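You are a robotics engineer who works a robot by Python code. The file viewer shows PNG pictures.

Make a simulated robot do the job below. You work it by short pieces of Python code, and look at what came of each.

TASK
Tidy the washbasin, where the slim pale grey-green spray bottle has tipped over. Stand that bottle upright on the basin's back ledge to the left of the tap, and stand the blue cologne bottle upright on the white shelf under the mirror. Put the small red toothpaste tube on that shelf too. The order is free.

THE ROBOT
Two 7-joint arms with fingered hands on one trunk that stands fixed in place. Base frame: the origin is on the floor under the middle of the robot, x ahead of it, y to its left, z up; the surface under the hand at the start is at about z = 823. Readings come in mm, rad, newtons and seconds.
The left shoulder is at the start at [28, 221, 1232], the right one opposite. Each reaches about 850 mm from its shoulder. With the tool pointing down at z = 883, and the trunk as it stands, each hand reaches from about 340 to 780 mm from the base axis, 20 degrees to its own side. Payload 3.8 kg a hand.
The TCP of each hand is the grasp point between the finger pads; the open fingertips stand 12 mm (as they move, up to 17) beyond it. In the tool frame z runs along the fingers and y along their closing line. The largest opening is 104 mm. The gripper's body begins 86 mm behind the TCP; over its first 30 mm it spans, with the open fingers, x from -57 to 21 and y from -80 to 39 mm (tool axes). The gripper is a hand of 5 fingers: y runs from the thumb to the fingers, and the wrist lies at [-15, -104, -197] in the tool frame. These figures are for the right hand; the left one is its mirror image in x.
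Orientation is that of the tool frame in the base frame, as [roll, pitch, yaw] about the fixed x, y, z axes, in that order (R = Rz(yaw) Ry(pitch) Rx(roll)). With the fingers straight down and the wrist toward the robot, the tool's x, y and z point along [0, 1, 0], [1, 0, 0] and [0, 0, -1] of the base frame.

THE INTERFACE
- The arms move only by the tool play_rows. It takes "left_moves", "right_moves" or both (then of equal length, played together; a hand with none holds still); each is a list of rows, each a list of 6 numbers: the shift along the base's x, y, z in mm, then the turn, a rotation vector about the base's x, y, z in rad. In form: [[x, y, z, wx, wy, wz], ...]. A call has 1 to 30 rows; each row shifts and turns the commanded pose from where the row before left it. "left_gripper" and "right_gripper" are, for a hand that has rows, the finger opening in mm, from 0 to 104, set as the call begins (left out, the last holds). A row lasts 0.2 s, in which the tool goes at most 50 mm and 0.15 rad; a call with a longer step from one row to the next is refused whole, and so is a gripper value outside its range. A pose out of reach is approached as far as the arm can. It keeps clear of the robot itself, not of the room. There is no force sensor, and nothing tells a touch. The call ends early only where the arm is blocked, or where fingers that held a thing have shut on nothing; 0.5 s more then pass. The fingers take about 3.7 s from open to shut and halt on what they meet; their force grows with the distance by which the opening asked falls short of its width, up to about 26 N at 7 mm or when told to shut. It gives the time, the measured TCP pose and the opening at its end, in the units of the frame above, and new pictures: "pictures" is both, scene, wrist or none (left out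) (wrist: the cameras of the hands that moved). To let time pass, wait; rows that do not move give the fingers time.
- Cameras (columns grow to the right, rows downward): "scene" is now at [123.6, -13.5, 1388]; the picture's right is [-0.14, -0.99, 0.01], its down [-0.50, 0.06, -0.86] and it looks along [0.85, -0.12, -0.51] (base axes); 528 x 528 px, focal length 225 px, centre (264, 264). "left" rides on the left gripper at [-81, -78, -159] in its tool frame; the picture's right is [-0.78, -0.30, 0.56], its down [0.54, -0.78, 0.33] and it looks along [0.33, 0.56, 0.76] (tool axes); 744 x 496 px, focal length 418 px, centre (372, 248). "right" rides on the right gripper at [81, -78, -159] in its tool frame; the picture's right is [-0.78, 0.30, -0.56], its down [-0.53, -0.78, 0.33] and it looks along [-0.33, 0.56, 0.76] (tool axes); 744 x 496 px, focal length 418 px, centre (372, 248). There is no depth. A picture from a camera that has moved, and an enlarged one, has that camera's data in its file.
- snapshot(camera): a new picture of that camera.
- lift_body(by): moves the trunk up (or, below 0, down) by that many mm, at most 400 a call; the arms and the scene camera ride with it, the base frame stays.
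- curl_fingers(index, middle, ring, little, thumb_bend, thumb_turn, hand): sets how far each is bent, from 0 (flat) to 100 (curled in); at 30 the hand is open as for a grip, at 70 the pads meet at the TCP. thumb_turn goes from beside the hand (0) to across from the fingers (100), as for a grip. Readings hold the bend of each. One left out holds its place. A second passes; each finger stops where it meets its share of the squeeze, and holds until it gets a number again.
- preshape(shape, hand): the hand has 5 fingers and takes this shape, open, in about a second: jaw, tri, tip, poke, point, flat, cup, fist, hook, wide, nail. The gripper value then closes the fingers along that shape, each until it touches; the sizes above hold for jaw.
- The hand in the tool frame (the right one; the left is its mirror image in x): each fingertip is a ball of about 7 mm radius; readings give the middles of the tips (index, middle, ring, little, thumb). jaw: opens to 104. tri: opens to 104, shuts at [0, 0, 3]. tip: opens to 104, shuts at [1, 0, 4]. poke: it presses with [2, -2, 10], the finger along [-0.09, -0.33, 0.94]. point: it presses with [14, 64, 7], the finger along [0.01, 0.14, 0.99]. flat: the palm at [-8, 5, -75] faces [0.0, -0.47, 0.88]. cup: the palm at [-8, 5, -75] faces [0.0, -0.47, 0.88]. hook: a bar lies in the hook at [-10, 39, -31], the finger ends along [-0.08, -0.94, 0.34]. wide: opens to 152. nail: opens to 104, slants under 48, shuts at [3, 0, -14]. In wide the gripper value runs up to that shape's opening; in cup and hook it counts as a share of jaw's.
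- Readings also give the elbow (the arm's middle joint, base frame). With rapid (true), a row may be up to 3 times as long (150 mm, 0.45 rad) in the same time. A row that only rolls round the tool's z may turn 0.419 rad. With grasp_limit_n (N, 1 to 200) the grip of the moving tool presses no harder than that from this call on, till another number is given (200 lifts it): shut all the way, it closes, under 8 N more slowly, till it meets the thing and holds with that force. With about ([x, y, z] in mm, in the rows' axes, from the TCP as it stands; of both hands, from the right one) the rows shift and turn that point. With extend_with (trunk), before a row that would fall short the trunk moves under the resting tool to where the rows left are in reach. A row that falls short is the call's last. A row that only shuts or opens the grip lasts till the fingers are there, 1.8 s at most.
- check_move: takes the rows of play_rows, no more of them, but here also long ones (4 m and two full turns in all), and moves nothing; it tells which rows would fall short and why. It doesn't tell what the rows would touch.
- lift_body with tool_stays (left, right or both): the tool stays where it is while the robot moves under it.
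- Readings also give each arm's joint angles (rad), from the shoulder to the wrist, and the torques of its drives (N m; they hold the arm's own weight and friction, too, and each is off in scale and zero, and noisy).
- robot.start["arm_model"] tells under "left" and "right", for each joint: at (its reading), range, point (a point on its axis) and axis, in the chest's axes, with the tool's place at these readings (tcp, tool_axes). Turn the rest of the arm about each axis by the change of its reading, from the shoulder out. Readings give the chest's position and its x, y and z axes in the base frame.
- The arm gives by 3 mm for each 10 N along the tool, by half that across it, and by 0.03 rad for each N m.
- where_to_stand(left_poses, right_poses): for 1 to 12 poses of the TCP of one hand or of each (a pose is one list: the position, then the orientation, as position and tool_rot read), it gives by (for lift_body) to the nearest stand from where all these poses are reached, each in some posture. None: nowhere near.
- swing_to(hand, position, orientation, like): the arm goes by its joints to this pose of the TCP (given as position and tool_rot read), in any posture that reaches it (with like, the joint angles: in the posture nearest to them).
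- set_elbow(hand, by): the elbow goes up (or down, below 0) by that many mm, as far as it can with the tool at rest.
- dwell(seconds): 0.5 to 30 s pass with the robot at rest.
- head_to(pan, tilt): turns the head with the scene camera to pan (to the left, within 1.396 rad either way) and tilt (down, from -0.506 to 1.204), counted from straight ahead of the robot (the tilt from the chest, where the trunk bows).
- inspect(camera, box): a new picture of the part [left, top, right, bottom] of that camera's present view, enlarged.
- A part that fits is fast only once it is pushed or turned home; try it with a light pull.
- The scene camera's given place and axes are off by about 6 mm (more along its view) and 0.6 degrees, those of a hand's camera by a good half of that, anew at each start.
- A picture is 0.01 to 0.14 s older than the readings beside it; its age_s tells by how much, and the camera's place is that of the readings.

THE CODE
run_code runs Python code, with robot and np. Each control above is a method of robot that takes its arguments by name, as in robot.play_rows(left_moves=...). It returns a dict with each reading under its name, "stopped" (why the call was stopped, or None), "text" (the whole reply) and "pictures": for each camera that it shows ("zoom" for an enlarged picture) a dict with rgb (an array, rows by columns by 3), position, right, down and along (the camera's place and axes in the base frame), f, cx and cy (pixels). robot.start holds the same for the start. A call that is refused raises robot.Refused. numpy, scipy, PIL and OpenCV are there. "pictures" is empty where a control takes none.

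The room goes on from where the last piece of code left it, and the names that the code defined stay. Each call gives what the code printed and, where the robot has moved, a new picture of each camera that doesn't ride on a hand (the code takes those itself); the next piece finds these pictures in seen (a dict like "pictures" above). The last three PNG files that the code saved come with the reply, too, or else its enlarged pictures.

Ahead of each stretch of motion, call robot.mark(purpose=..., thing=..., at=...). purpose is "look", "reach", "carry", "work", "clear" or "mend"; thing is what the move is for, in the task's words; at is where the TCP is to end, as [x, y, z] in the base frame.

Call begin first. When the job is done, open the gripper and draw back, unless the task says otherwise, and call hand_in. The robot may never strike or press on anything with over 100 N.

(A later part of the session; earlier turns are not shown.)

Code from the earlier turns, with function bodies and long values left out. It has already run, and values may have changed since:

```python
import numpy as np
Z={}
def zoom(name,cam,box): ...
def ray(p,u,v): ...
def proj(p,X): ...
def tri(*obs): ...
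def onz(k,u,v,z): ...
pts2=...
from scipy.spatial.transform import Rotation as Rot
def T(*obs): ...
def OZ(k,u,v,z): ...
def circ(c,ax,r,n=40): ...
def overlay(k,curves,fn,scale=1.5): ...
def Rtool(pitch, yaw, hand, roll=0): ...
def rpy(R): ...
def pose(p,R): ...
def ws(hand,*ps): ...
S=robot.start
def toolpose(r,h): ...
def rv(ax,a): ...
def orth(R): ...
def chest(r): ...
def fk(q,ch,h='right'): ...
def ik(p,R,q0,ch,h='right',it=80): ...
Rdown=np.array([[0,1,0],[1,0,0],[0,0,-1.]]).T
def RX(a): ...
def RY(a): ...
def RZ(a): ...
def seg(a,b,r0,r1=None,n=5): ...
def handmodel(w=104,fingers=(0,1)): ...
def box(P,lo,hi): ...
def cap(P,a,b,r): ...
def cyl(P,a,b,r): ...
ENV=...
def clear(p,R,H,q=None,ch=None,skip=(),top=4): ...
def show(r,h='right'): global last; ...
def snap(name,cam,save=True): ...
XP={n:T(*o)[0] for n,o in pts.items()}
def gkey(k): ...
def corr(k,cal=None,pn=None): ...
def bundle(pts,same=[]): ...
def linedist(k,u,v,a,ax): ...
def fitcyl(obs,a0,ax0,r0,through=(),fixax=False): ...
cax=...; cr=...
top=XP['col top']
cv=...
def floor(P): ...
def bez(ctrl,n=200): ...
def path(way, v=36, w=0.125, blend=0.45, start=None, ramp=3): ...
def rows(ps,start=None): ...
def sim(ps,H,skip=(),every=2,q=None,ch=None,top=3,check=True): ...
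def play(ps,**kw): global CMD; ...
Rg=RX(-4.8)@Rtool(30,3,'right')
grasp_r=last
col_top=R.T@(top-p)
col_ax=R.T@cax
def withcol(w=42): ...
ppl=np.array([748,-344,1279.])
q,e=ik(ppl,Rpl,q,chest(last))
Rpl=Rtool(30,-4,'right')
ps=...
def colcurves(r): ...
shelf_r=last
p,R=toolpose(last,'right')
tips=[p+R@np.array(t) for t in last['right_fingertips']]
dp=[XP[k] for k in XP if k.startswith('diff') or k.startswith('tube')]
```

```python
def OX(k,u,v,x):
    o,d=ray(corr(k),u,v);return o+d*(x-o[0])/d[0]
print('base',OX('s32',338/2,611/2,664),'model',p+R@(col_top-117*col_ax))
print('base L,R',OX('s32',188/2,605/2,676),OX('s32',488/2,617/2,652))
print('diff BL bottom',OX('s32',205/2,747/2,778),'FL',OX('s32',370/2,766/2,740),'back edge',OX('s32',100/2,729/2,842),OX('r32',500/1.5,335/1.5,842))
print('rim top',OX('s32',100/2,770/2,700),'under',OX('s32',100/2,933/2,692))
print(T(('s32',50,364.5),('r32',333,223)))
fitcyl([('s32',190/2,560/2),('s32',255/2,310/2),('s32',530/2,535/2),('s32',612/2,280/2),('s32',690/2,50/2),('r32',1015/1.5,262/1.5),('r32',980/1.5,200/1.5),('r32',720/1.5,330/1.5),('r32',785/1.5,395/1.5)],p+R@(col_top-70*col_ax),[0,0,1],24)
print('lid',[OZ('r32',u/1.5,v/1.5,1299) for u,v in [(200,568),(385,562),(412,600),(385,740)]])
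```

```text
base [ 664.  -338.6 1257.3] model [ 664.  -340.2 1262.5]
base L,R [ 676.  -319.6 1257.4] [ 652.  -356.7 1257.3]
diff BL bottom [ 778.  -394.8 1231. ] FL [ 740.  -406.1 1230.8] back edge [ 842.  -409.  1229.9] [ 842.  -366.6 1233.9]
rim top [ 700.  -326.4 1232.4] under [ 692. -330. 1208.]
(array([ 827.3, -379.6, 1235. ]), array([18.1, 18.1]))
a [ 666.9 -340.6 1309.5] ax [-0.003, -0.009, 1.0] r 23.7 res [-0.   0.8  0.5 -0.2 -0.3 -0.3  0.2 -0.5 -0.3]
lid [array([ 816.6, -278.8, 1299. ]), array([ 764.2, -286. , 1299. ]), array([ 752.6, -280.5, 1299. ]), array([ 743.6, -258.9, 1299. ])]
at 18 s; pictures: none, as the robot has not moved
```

```python
ps=path([([742,-341,1304],Rpl),([742,-341,1282.8],Rpl)],v=20,ramp=3)
sim(ps,withcol(),skip=('col',))
play(ps)
zoom('s33','scene',[340,60,428,148]);overlay('s33',[],'a.png',2)
zoom('r33','right',[190,130,550,430]);overlay('r33',colcurves(last),'b.png',1.3)
```

```text
0 [ 666.  -340.1 1309.6] [1.75, 0.53, -0.69, 1.39, 0.08, -1.87, 1.98]  [(26.0, 'shelf', 'obj'), (47.9, 'diff', 'f0'), (65.7, 'swab', 'thumb')]
2 [ 695.8 -340.4 1307.4] [1.78, 0.47, -0.71, 1.24, 0.06, -1.78, 1.99]  [(21.6, 'shelf', 'obj'), (33.7, 'diff', 'f0'), (40.5, 'swab', 'thumb')]
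4 [ 731.3 -340.9 1302.8] [1.82, 0.4, -0.74, 1.04, 0.04, -1.66, 2.0]  [(17.0, 'shelf', 'obj'), (21.3, 'swab', 'thumb'), (24.0, 'diff', 'f0')]
6 [ 742.  -341.  1286.4] [1.8, 0.39, -0.75, 1.02, 0.03, -1.62, 2.02]  [(0.6, 'shelf', 'obj'), (16.5, 'swab', 'thumb'), (20.8, 'diff', 'f0')]
7 [ 742.  -341.  1282.8] [1.79, 0.4, -0.75, 1.03, 0.03, -1.63, 2.03]  [(-3.0, 'shelf', 'obj'), (16.5, 'swab', 'thumb'), (20.8, 'diff', 'f0')]
every row is in reach
t 20.1 stopped stopped in row 8 (right hand): the held thing left the tool; the commanded pose is now the measured one
   position [741.0, -341.3, 1282.4]
   tool_rot [-3.134, -1.05, -0.078]
   gripper_width 19.4
   bend [67.0, 67.0, 99.0, 100.0, 64.0, 100.0]
   fingertips [[7.8, 13.8, 2.9], [-9.4, 12.3, 2.2], [-24.6, -6.9, -60.0], [-35.9, -8.4, -66.6], [1.0, -8.8, -0.2]]
   joint angles [1.78, 0.4, -0.742, 1.04, 0.03, -1.627, 2.032]
   joint torques [17.2, -1.61, 2.86, 3.64, -0.55, 0.62, -0.1]
   elbow [335.1, -313.7, 1160.6]
   chest [18.2, 0.7, 1132.1] [0.9864, 0.0, -0.1646] left [431.1, -4.1, 1436.1]
   err [-1.  -0.3 -0.4] [ 0.2 -0.2 -0.1]
time: 20.1
left_position: [431.1, -4.1, 1436.1]
left_tool_rot: [3.139, 0.001, 1.573]
left_gripper_width: 103.6
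left_shape: jaw
left_bend: [30.0, 30.0, 30.0, 30.0, 30.0, 97.0]
left_fingertips: [[-6.4, 57.5, 3.4], [11.3, 59.2, 3.3], [27.9, 59.5, -0.1], [43.3, 57.3, -19.5], [0.8, -59.9, 2.6]]
left_joint angles: [2.772, -0.054, -1.417, 0.571, -1.461, 1.963, -2.463]
left_joint torques: [9.52, 3.73, 2.29, -2.78, -0.49, -0.61, -0.04]
left_elbow: [201.9, 176.2, 1376.2]
right_position: [741.0, -341.3, 1282.4]
right_tool_rot: [-3.134, -1.05, -0.078]
right_gripper_width: 19.4
right_shape: tri
right_bend: [67.0, 67.0, 99.0, 100.0, 64.0, 100.0]
right_fingertips: [[7.8, 13.8, 2.9], [-9.4, 12.3, 2.2], [-24.6, -6.9, -60.0], [-35.9, -8.4, -66.6], [1.0, -8.8, -0.2]]
right_joint angles: [1.78, 0.4, -0.742, 1.04, 0.03, -1.627, 2.032]
right_joint torques: [17.2, -1.61, 2.86, 3.64, -0.55, 0.62, -0.1]
right_elbow: [335.1, -313.7, 1160.6]
right joints allow a turn about the tool's z of: [0.524, -1.92]
trunk travel left (down, up): [-206.0, 250.0]
chest position: [18.2, 0.7, 1132.1]
chest axes: [[0.9864, 0.0, -0.1646], [0.0, 1.0, 0.0001], [0.1646, 0.0, 0.9864]]
head pan, tilt: [-0.138, 0.469]
stopped in row 8 (right hand): the held thing left the tool; the commanded pose is now the measured one
at 21 s; pictures: scene, a.png, b.png
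```

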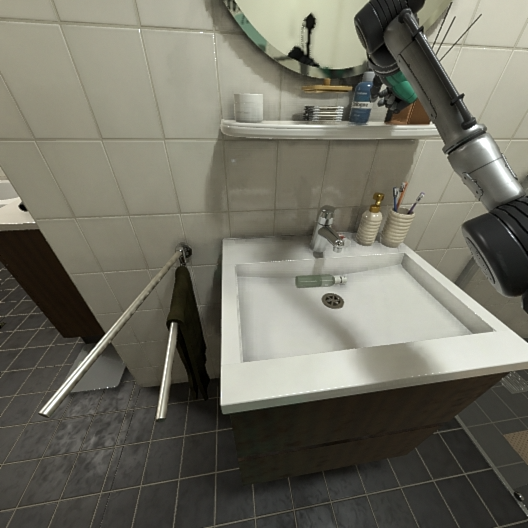

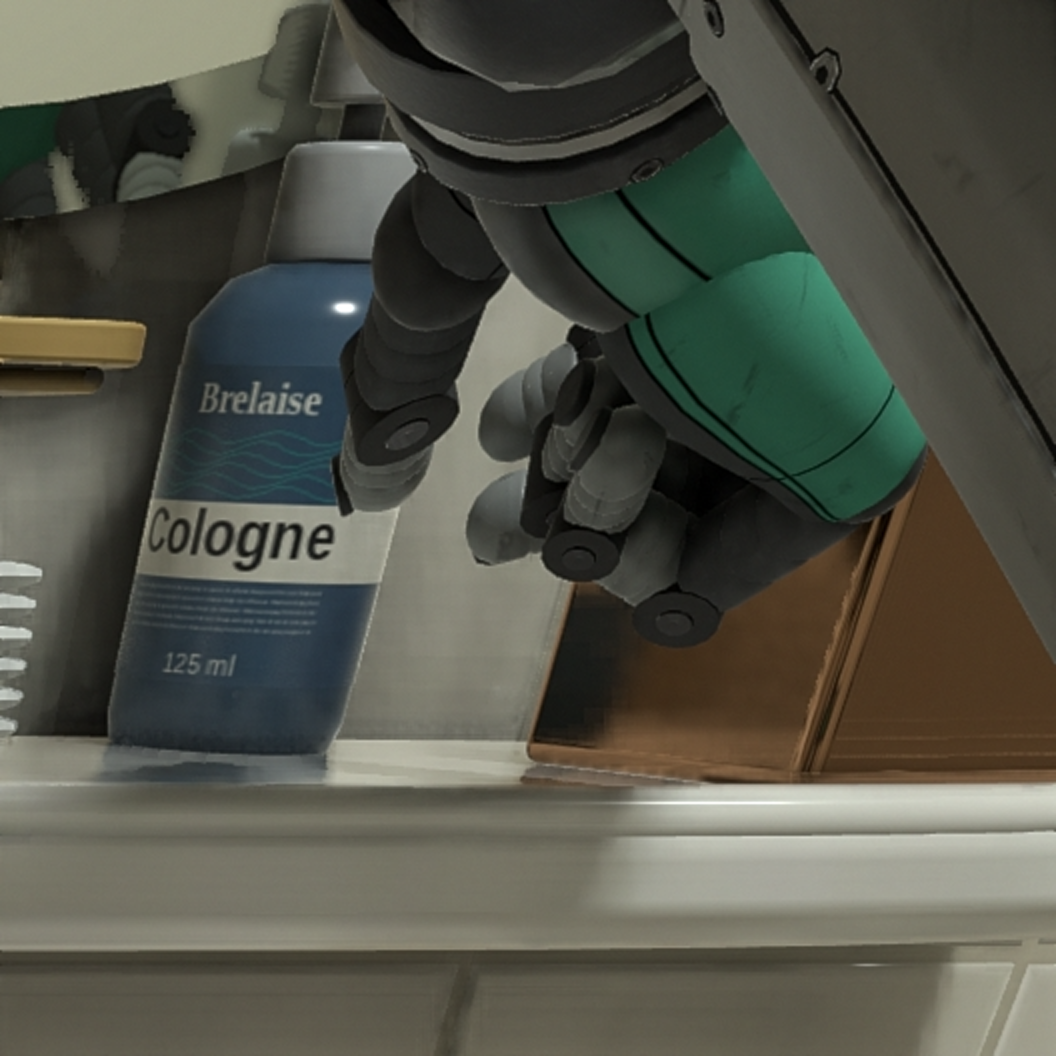

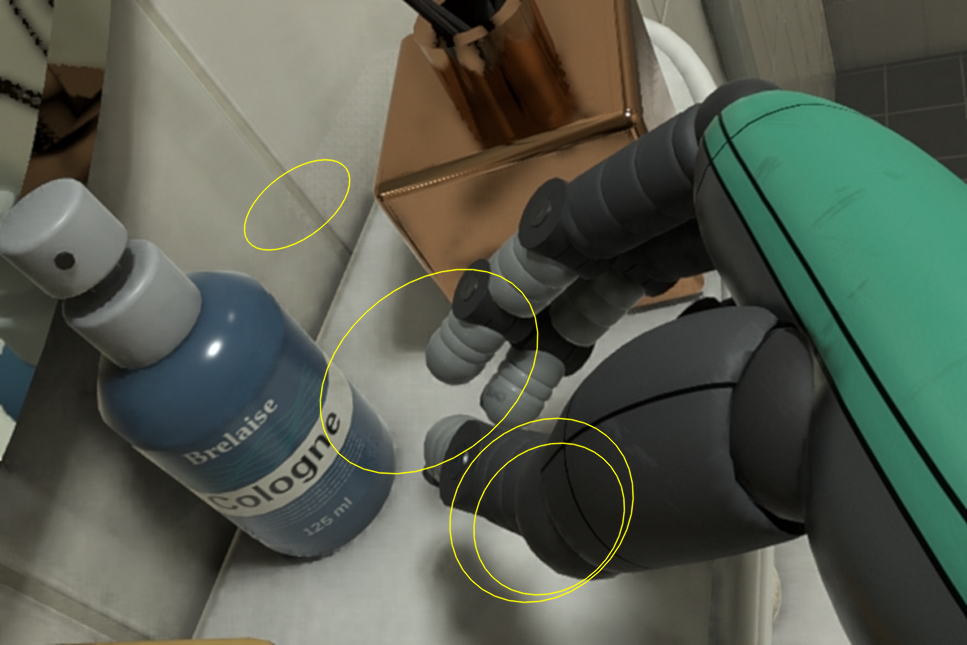

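```python
CMD=toolpose(last,'right')
snap('r34','right')
a,ax,r_=fitcyl([('s33',177/2,365/2),('s33',143/2,520/2),('s33',116/2,655/2),('s33',397/2,520/2),('s33',360/2,668/2),('r33',285/1.3,312/1.3),('r33',380/1.3,420/1.3),('r33',135/1.3,445/1.3),('r33',255/1.3,538/1.3)],[800,-340,1280],[0,0,1],24)
o,d=ray(corr('r33'),42/1.3,218/1.3);print([o+d*(z-o[2])/d[2] for z in (1348,1352)])
zoom('l34','left',[444,0,744,200])
zoom('s34','scene',[290,40,400,150])
overlay('s34',[XP['knob top'],T(*pts2['swab front L bottom'])[0],T(*pts2['swab front R bottom'])[0]],'a.png',1.6)
print(T(('s33',(110+325)/4,748/2),('r33',330/1.3,490/1.3)))
```

```text
a [ 818.2 -347.4 1280. ] ax [-0.039, 0.004, 0.999] r 24.4 res [ 1.2  1.3  0.9 -0.9 -0.5  0.8  0.6 -1.9 -1.6]
[array([ 819.9, -351. , 1348. ]), array([ 812. , -346.5, 1352. ])]
(array([ 817.8, -346.3, 1230. ]), array([0.3, 0.3]))
at 21 s; pictures: r34.png, a.png
```

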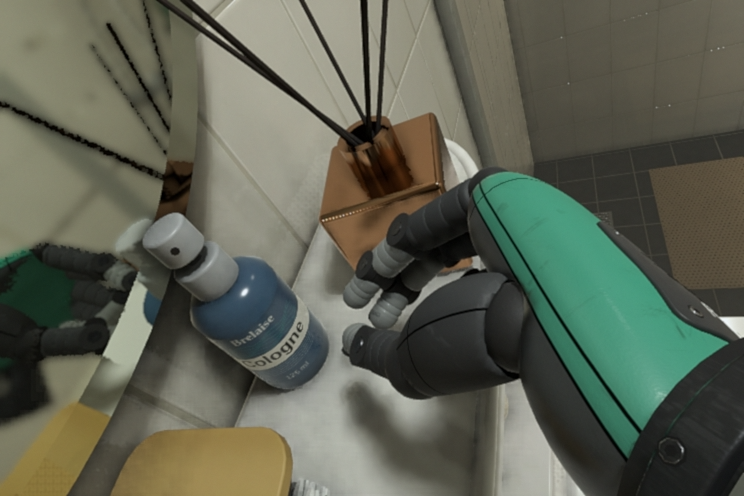

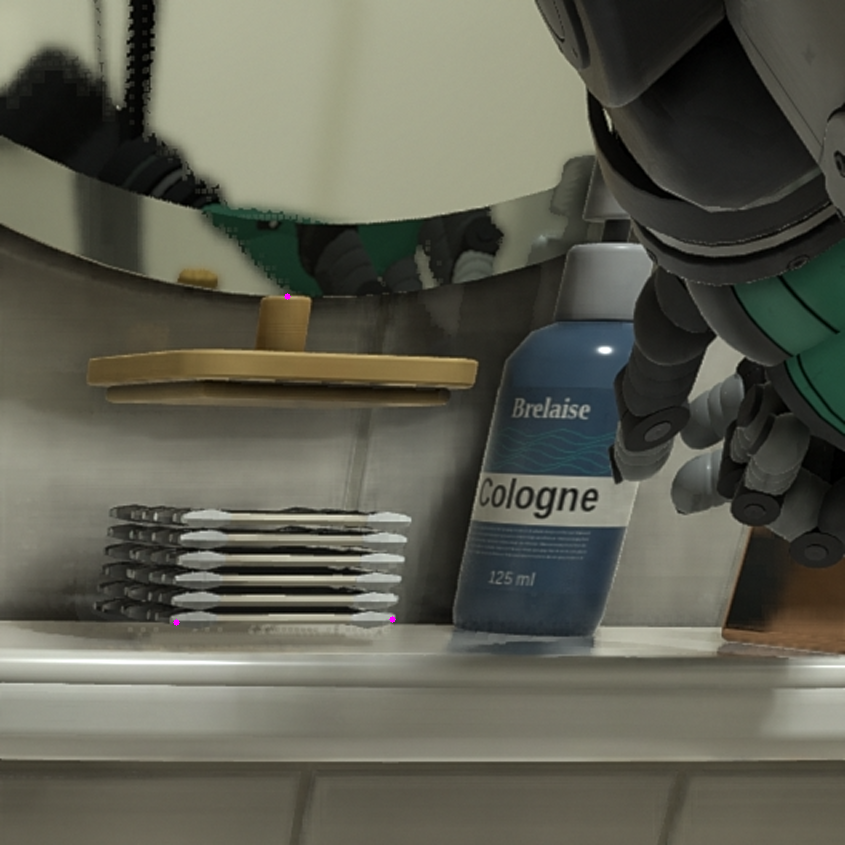

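```python
def intool(k,u,v,r,x):
    p,R=toolpose(r,'right');o,d=ray(corr(k),u,v);o=R.T@(o-p);d=R.T@d
    return o+d*(x-o[0])/d[0]
for x in (14,15.5,17):
    print('x',x)
    print(' 104',intool('rh',200,190,S,x-1),intool('rh',106,234,S,x-3),'thumb',intool('r0',329,429,S,x-7))
    print(' 74',intool('r21',722,57,grasp_r,x+1),intool('r21',662,105,grasp_r,x),'thumb',intool('r20',333,421,grasp_r,x-7))
    print(' 39',intool('r31',667,235,shelf_r,x+1),intool('r31',569,335,shelf_r,x),'thumb',intool('r32',836/1.5,457/1.5,shelf_r,x-7))
    print(' 19',intool('r33',539/1.3,212/1.3,last,x+1),intool('r33',467/1.3,288/1.3,last,x-1),'thumb',intool('r33',464/1.3,462/1.3,last,x-7))
for x in (-48,-51): print('little pip,dip',intool('s32',750/2,367/2,shelf_r,x),intool('s32',692/2,249/2,shelf_r,x+3))
print('thumb ip',intool('s32',332/2,163/2,shelf_r,-7))
zoom('r35','right',[315,200,465,300+50]) if False else None
zoom('r35','right',[280,200,565,390]);p,R=toolpose(last,'right')
rr=robot.snapshot(camera='right');print(rr['right_fingertips'] if 'right_fingertips' in rr else rr.keys())
overlay('r35',[circ(p+R@np.array(t),p+R@np.array(t)-Z['r35']['position'],7) for t in last['right_fingertips']],'a.png',1.2)
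zoom('l35','left',[564,140,744,260]);zoom('s35','scene',[280,230,368,318]);overlay('l35',cv[:3],'b.png',1.5);overlay('s35',cv[:3],'c.png',2)
```

```text
x 14
 104 [ 13.   51.6 -29.6] [11.  59.9 -5.1] thumb [  7.  -50.4 -13.7]
 74 [ 15.   55.1 -26.3] [14.  54.3 -3.6] thumb [  7.  -47.3 -11.7]
 39 [ 15.  50. -23.] [14.  41.7  0.7] thumb [  7.  -34.5  -9.9]
 19 [ 15.   37.1 -21.6] [13.  28.   4.5] thumb [  7. -16. -11.]
x 15.5
 104 [ 14.5  48.7 -32.6] [12.5 56.9 -8.5] thumb [  8.5 -51.  -16.7]
 74 [ 16.5  52.1 -29.3] [15.5 51.3 -7.1] thumb [  8.5 -47.9 -14.7]
 39 [ 16.5  47.1 -26. ] [15.5 39.1 -2.8] thumb [  8.5 -35.4 -12.8]
 19 [ 16.5  34.5 -24.7] [14.5 25.7  1. ] thumb [  8.5 -17.3 -14. ]
x 17
 104 [ 16.   45.8 -35.5] [ 14.   53.8 -11.9] thumb [ 10.  -51.6 -19.7]
 74 [ 18.   49.  -32.3] [ 17.   48.3 -10.5] thumb [ 10.  -48.6 -17.7]
 39 [ 18.   44.2 -29. ] [17.  36.4 -6.3] thumb [ 10.  -36.4 -15.8]
 19 [ 18.   31.9 -27.7] [16.  23.4 -2.5] thumb [ 10.  -18.5 -16.9]
little pip,dip [-48.   11.4 -38. ] [-45.  -11.6 -55.4]
little pip,dip [-51.    7.6 -42.7] [-48.  -15.1 -59.9]
thumb ip [ -7.  -33.8 -12.8]
dict_keys(['stopped', 'text', 'taken', 'pictures'])
at 21 s; pictures: a.png, b.png, c.png
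```

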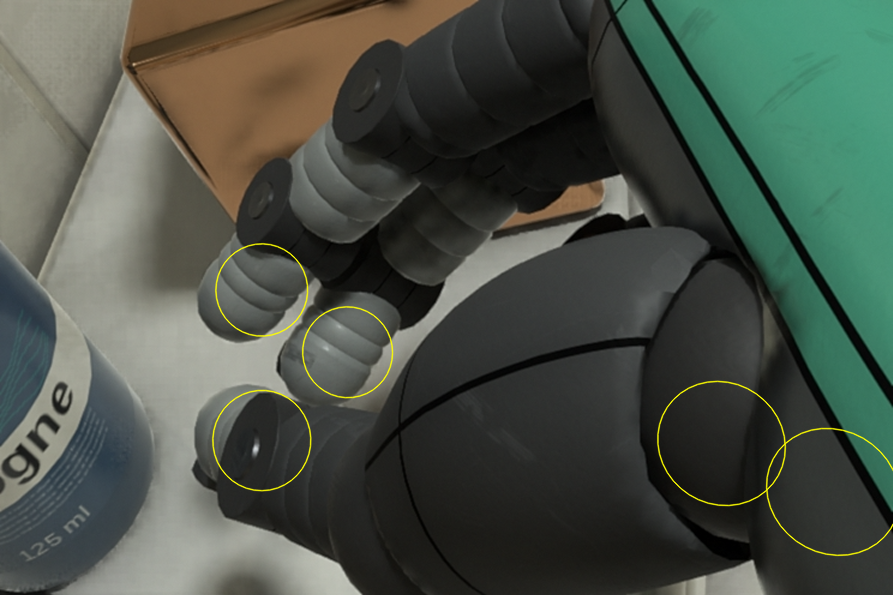

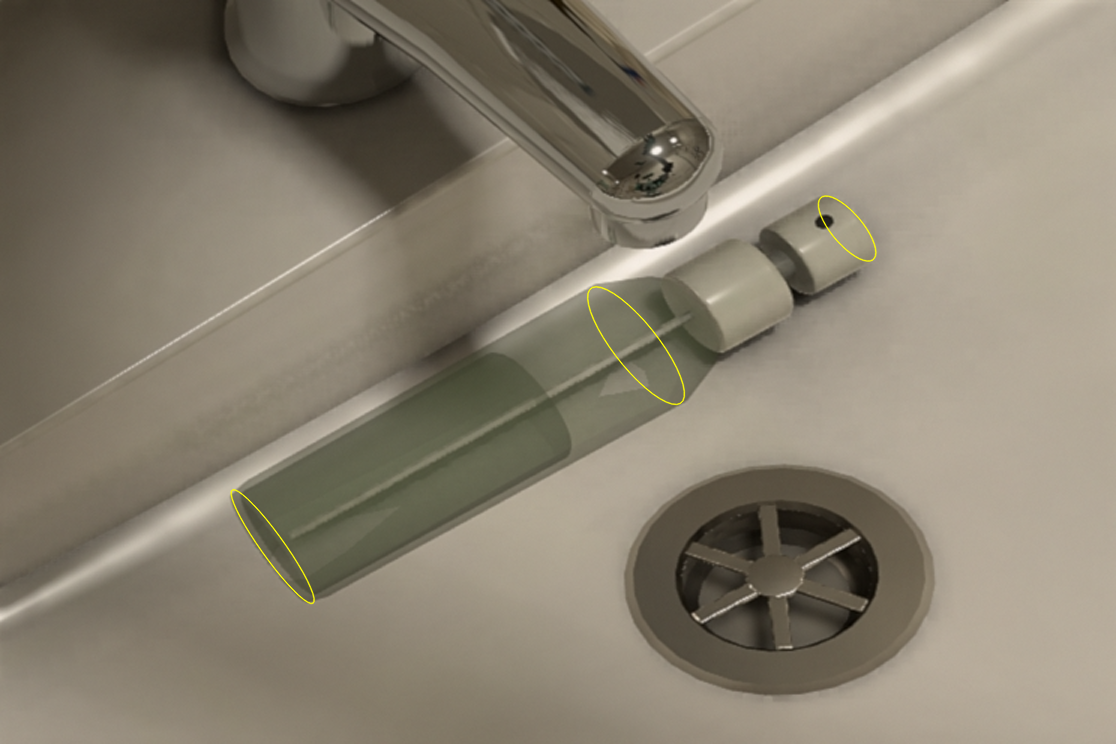

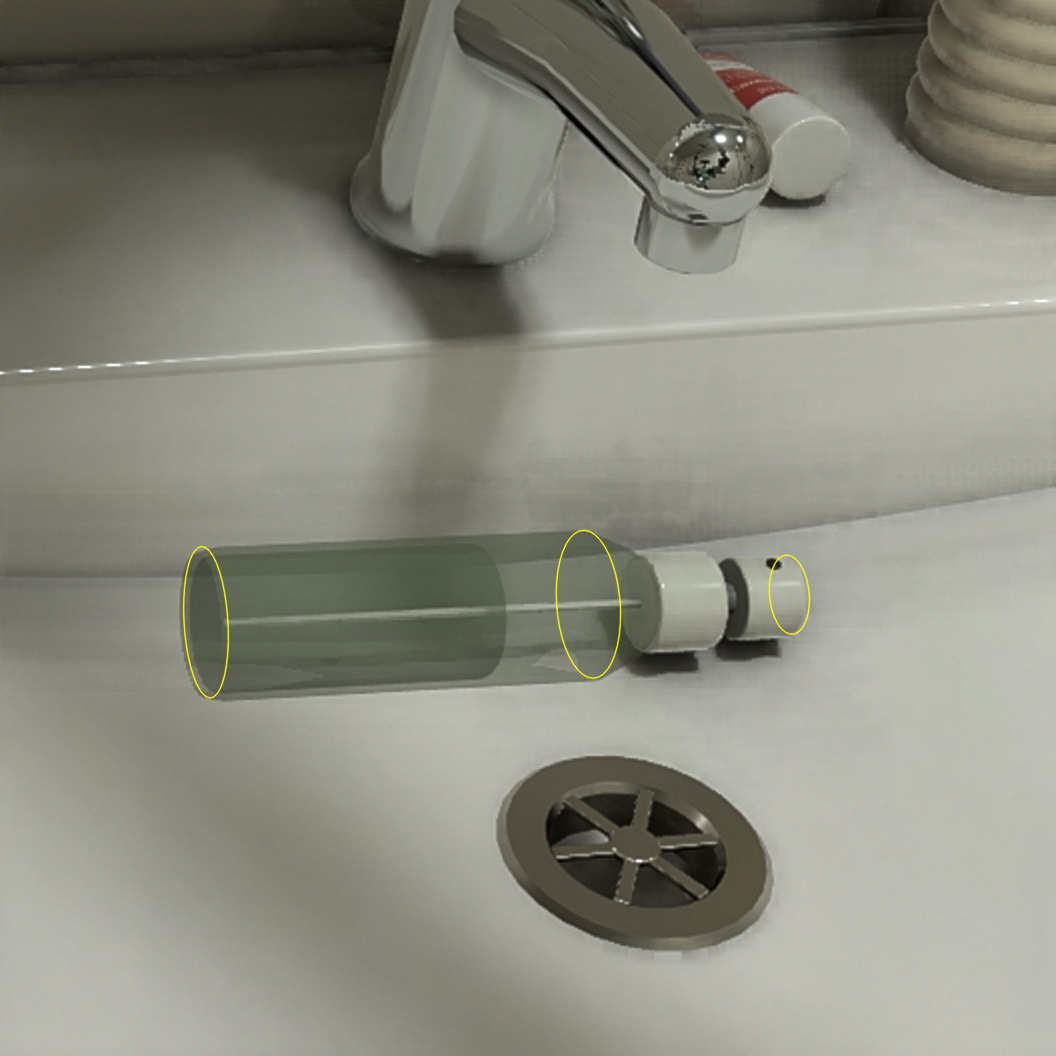

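```python
def handmodel(w=104,fingers=(0,1)):
    H={};W=[0,39,74,104];I=lambda a:np.array([np.interp(w,W,c) for c in np.array(a,float).T])
    pipyz=I([[32,-28],[44,-29],[49,-32],[49,-32]]);dipyz=I([[18,-3],[36.4,-6.3],[48,-10],[56,-10]]);tipyz=I([[7,4],[27,4.3],[43.6,4.5],[59,3.5]])
    for i,(xm,xt) in enumerate([(10,9),(-10,-9),(-29,-26),(-47,-40)]):
        m=np.array([xm,28,-79. if i<3 else -88])
        if i in fingers:
            tip=np.r_[xt,tipyz];dip=np.r_[xt,dipyz];d=(tip-dip)/np.linalg.norm(tip-dip);pip=np.r_[(xm+xt)/2,pipyz]
            H['f%d'%i]=np.r_[seg(m,pip,11,9),seg(pip,dip,9,8,3),seg(dip,tip+4.5*d,8,6.5,4)]
        else:
            pip=np.array([(xm+xt)/2,8,[-32,-30,-35,-44][i]])
            H['f%d'%i]=np.r_[seg(m,pip,11,9),seg(pip,pip+[0,-21,-15],9,8,3)]
    H['palm']=np.concatenate([seg([x,20,-90],[x*.6-6,-55,-138],15,22,6) for x in (-43,-26,-10,7)])
    t=np.r_[0.5,I([[-8,3],[-29,3],[-44.7,2.7],[-60,2]])];ip=np.r_[0.5,I([[-16,-11],[-34.5,-11],[-47.5,-12.5],[-52,-14]])];d=(t-ip)/np.linalg.norm(t-ip)
    mc=np.r_[2,I([[-32,-48],[-42,-48],[-48,-50],[-48,-52]])]
    H['thumb']=np.r_[seg([3,-32,-100],mc,20,14,4),seg(mc,ip,12,9,4),seg(ip,t+4.5*d,9,6.5,4)]
    H['wrist']=np.r_[seg([-15,-70,-152],[-15,-85,-172],36,40,2),[[-15,-104,-197,60]]]
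    H['cam']=np.r_[seg([15,-78,-162],[81,-80,-163],12,12,5),[[83,-82,-165,27]]]
    return H
ENV['col']=lambda P:cyl(P,[817,-347,1230],[817,-347,1350],24.3)
Rs=RX(22)@RY(-5)@Rdown
dn=RX(22)@[0,0,-1]
pS=np.array([635,-271,839.5])
for w,pp in ((88,pS),(88,pS-25*dn),(60,pS+[4,0,-1]),(34,pS+[8,0,-2])):
    print(w,pp,clear(pp,Rs,handmodel(w),top=5))
preS=pS-52*dn+[-2,-6,0]
from scipy.spatial.transform import Slerp
def mid(A,B,t): return Slerp([0,1],Rot.from_matrix([A,B]))(t).as_matrix()
ps=path([([610,-341,1300],Rpl),([555,-365,1090],mid(Rpl,Rs,0.5)),([590,-335,935],Rs),(preS,Rs)],v=42,w=0.135)
q=sim(ps,handmodel(88))
print(len(ps))
```

```text
88 [ 635.  -271.   839.5] [(0.9, 'spray', 'f1'), (2.3, 'floor', 'thumb'), (2.8, 'ledge', 'f1'), (14.0, 'spout', 'palm'), (44.7, 'tap', 'f0')]
88 [ 635.  -280.4  862.7] [(4.8, 'ledge', 'f1'), (7.1, 'spray', 'f1'), (10.4, 'spout', 'palm'), (25.5, 'floor', 'thumb'), (40.7, 'tap', 'f0')]
60 [ 639.  -271.   838.5] [(-9.8, 'spray', 'f0'), (2.5, 'floor', 'thumb'), (6.2, 'ledge', 'f1'), (14.5, 'spout', 'palm'), (43.1, 'tap', 'f0')]
34 [ 643.  -271.   837.5] [(-18.7, 'spray', 'f0'), (2.4, 'floor', 'f1'), (6.3, 'ledge', 'f1'), (13.9, 'spout', 'palm'), (44.3, 'tap', 'f0')]
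0 [ 727.4 -341.3 1284.2] [1.76, 0.44, -0.73, 1.13, 0.04, -1.68, 2.03]  [(1.4, 'swab', 'thumb'), (4.3, 'diff', 'f0'), (28.9, 'shelf', 'f3')]
2 [ 659.2 -341.2 1292.7] [1.68, 0.57, -0.68, 1.47, 0.09, -1.88, 2.0]  [(41.3, 'diff', 'f0'), (46.2, 'shelf', 'f1'), (66.9, 'swab', 'thumb')]
4 [ 599.9 -347.1 1246.6] [1.45, 0.81, -0.53, 1.87, 0.29, -1.9, 1.91]  [(62.9, 'shelf', 'f0'), (89.1, 'diff', 'f0'), (136.5, 'swab', 'thumb')]
6 [ 579.1 -354.5 1181.8] [1.13, 1.04, -0.35, 2.06, 0.53, -1.67, 1.82]  [(71.4, 'shelf', 'f0'), (105.7, 'diff', 'f0'), (156.1, 'rimF', 'fore')]
8 [ 567.1 -358.8 1119.1] [0.74, 1.27, -0.14, 2.13, 0.76, -1.33, 1.69]  [(102.2, 'shelf', 'f0'), (139.6, 'diff', 'f0'), (144.5, 'spout', 'thumb')]
10 [ 565.1 -357.2 1061.9] [0.35, 1.42, 0.07, 2.09, 0.95, -1.02, 1.47]  [(115.2, 'lever', 'f0'), (117.4, 'spout', 'thumb'), (126.9, 'soap', 'f0')]
12 [ 572.7 -349.8 1011.4] [0.49, 1.39, -0.15, 1.96, 1.14, -0.89, 1.08]  [(73.5, 'spout', 'f0'), (93.4, 'lever', 'f0'), (116.2, 'tap', 'f0')]
14 [ 586.2 -338.1  960.2] [0.67, 1.2, -0.32, 1.79, 1.25, -0.97, 0.64]  [(40.5, 'spout', 'f0'), (75.4, 'ledge', 'f1'), (87.1, 'lever', 'f0')]
16 [ 616.7 -311.1  905.6] [0.8, 1.0, -0.46, 1.6, 1.21, -1.01, 0.41]  [(25.0, 'spout', 'f0'), (26.8, 'ledge', 'f1'), (43.9, 'spray', 'f1')]
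18 [ 633.  -296.5  887.7] [0.84, 0.92, -0.51, 1.54, 1.16, -1.0, 0.41]  [(8.9, 'ledge', 'f1'), (16.7, 'spout', 'f0'), (26.7, 'spray', 'f1')]
every row is in reach
19
at 21 s; pictures: scene
```

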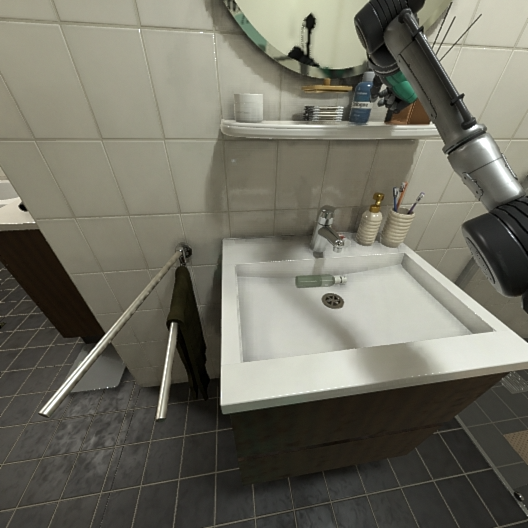

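```python
robot.mark(purpose='clear',thing='blue cologne bottle',at=[645,-341,1288])
play(path([([645,-341,1288],CMD[1])],v=40,ramp=2),right_gripper=60)
assert not last['stopped']
robot.mark(purpose='reach',thing='pale grey-green spray bottle',at=pS.tolist())
preS=pS-50*dn+[-3,-7,0]
ps=path([([585,-350,1230],mid(Rpl,Rs,0.15)),([560,-370,1080],mid(Rpl,Rs,0.58)),([590,-350,935],Rs),(preS,Rs)],v=42,w=0.135)
sim(ps,handmodel(88),every=3)
play(ps,right_gripper=88)
def handcurves(r,H,keys=None,cam=None):
    p,R=toolpose(r,'right');out=[]
    for k,v in H.items():
        if keys and k not in keys: continue
        for s in v: c=p+R@s[:3];out.append(circ(c,c-Z[cam]['position'],s[3]))
    return out
snap('r40','right',False);overlay('r40',cv[:3]+cv[-3:],'a.png',1.4)
zoom('s40','scene',[290,200,410,320]);overlay('s40',[],'b.png',2)
zoom('l40','left',[549,125,744,255]);overlay('l40',[],'c.png',1.4)
```

```text
t 22.1 stopped None
   position [645.9, -341.5, 1287.5]
   tool_rot [-3.134, -1.05, -0.078]
   gripper_width 60.7
   bend [47.0, 47.0, 95.0, 96.0, 46.0, 100.0]
   fingertips [[9.7, 37.2, 4.1], [-8.7, 36.9, 4.4], [-25.0, -7.3, -55.9], [-35.9, -8.2, -62.0], [0.3, -38.4, 2.7]]
   joint angles [1.658, 0.597, -0.665, 1.545, 0.098, -1.923, 2.012]
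   joint torques [15.45, -1.08, 3.54, 1.49, -0.44, 0.68, -0.15]
   elbow [311.5, -371.6, 1129.2]
   chest [18.3, -0.4, 1132.7] [0.9862, 0.0, -0.1653] left [430.8, -4.3, 1436.2]
   err [ 0.9 -0.5 -0.5] [0. 0. 0.]
0 [ 635.2 -342.5 1278.6] [1.61, 0.64, -0.64, 1.63, 0.13, -1.93, 1.99]  [(51.3, 'shelf', 'thumb'), (62.4, 'diff', 'f0'), (92.6, 'swab', 'thumb')]
3 [ 583.  -353.6 1202.8] [1.24, 0.97, -0.41, 2.02, 0.46, -1.76, 1.86]  [(69.8, 'shelf', 'f0'), (99.8, 'diff', 'f0'), (149.2, 'rimF', 'fore')]
6 [ 567.8 -363.8 1121.3] [0.73, 1.29, -0.12, 2.1, 0.81, -1.3, 1.64]  [(98.9, 'shelf', 'f0'), (136.1, 'diff', 'f0'), (146.6, 'soap', 'f1')]
9 [ 569.3 -363.8 1039.6] [0.37, 1.42, 0.02, 1.99, 1.12, -0.92, 1.19]  [(104.4, 'spout', 'f0'), (107.6, 'lever', 'f0'), (118.4, 'soap', 'f0')]
12 [ 587.9 -349.7  955.8] [0.67, 1.19, -0.31, 1.74, 1.3, -0.98, 0.55]  [(51.3, 'spout', 'f0'), (70.5, 'ledge', 'f1'), (95.1, 'lever', 'f0')]
15 [ 627.9 -301.9  890.7] [0.82, 0.94, -0.49, 1.56, 1.17, -1.0, 0.41]  [(14.3, 'ledge', 'f1'), (21.0, 'spout', 'f0'), (29.3, 'spray', 'f1')]
16 [ 632.  -296.7  885.9] [0.83, 0.92, -0.5, 1.55, 1.15, -0.99, 0.41]  [(9.8, 'ledge', 'f1'), (17.7, 'spout', 'f0'), (24.8, 'spray', 'f1')]
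every row is in reach
t 25.8 stopped None
   position [633.3, -295.5, 885.8]
   tool_rot [3.056, -0.383, 1.57]
   gripper_width 90.9
   bend [36.0, 37.0, 95.0, 96.0, 35.0, 98.0]
   fingertips [[9.0, 51.3, 3.8], [-9.0, 51.0, 4.1], [-25.0, -7.3, -55.9], [-35.9, -8.2, -62.0], [0.1, -52.5, 1.9]]
   joint angles [0.817, 0.899, -0.466, 1.543, 1.131, -1.018, 0.403]
   joint torques [12.33, 6.71, 6.26, 4.11, 0.22, 0.87, -0.03]
   elbow [195.1, -442.9, 988.7]
   chest [18.3, -0.3, 1133.1] [0.9863, 0.0, -0.1651] left [431.0, -4.3, 1436.1]
   err [ 1.3  1.2 -0.1] [-0.1  0.1 -0. ]
at 26 s; pictures: scene, a.png, b.png, c.png
```

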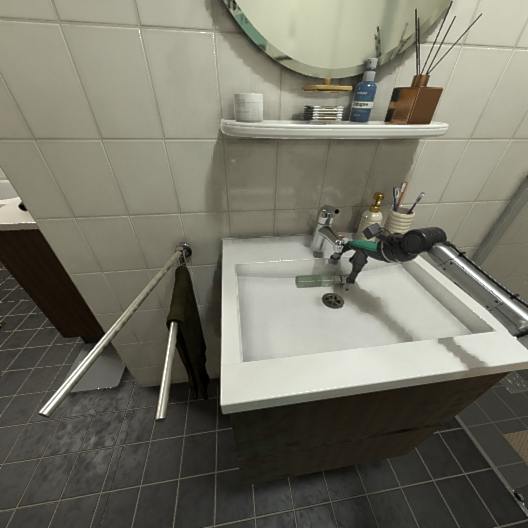

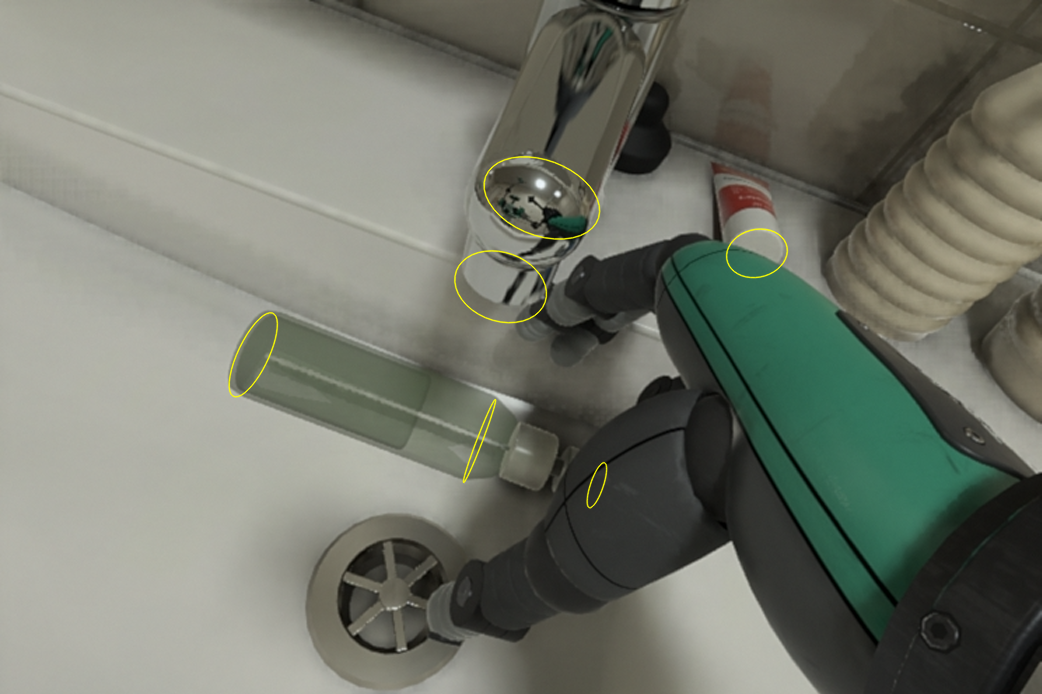

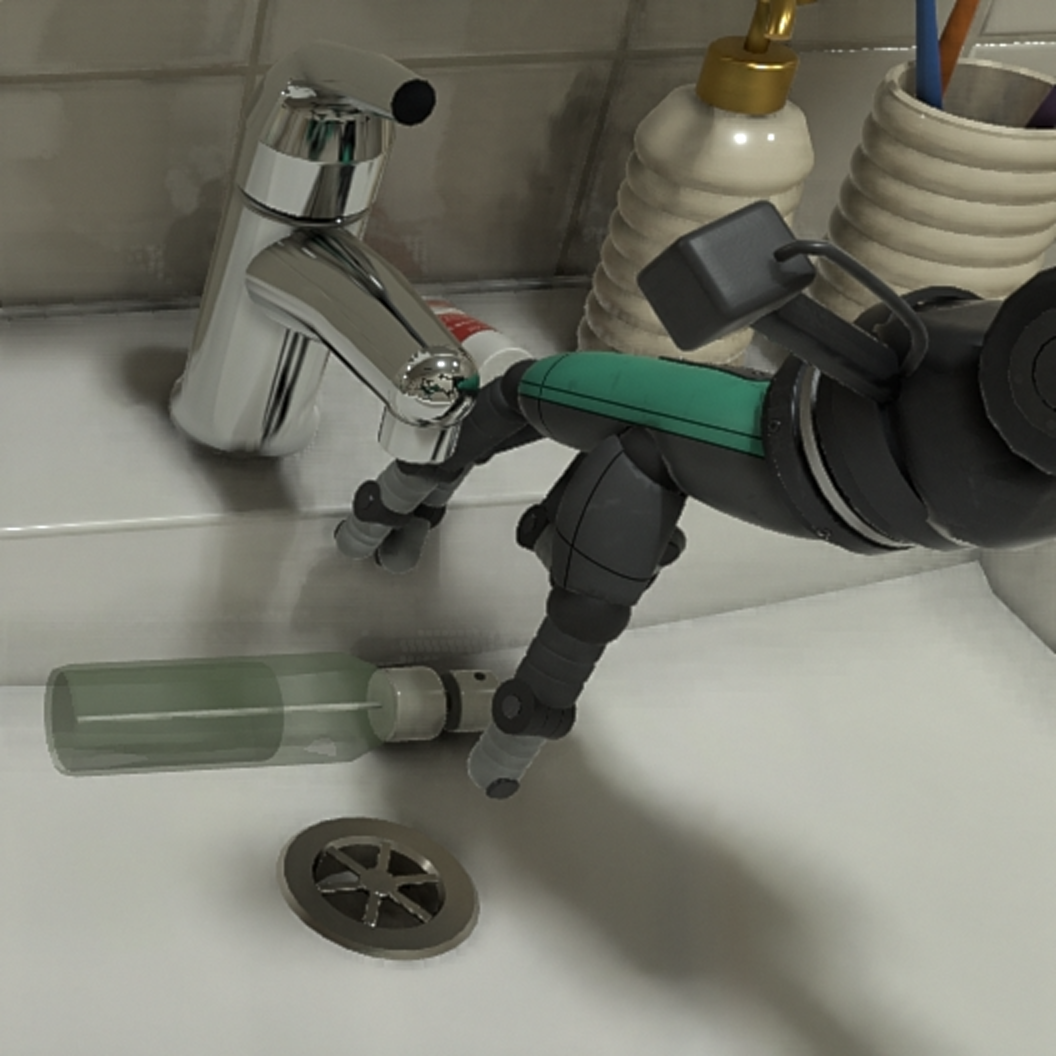

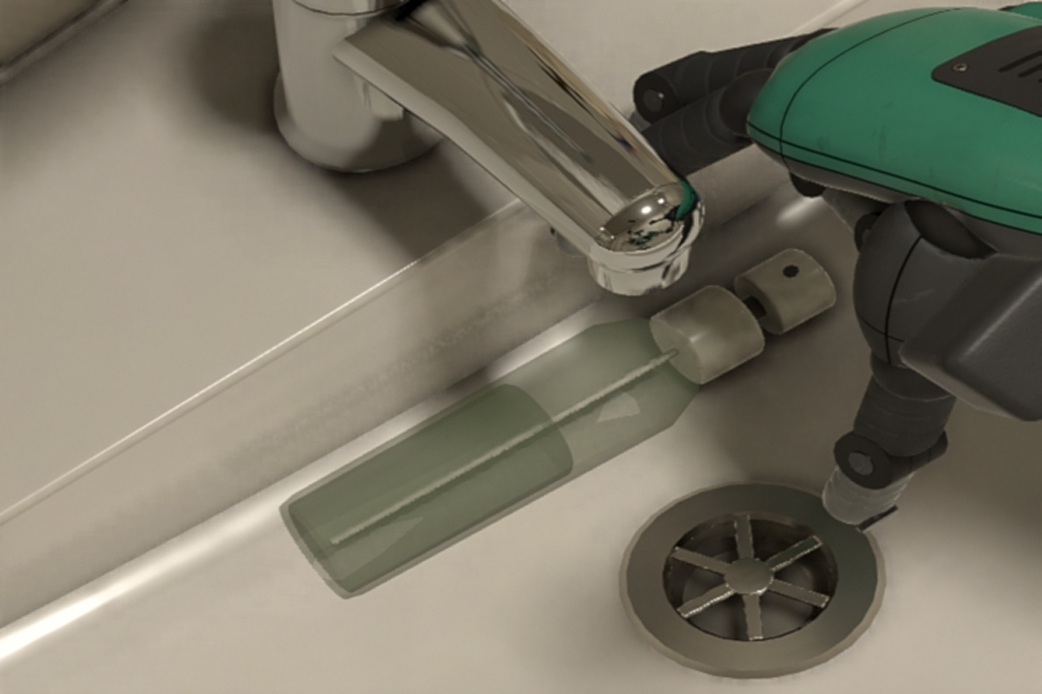

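```python
pres_r=last
zoom('r41','right',[140,200,440,400]);zoom('r42','right',[200,336,440,496]);zoom('r43','right',[340,90,580,250])
for k in ('r41','r42','r43'): overlay(k,[XP[n] for n in XP],k+'.png',1.5)
```

```text
at 26 s; pictures: r41.png, r42.png, r43.png
```

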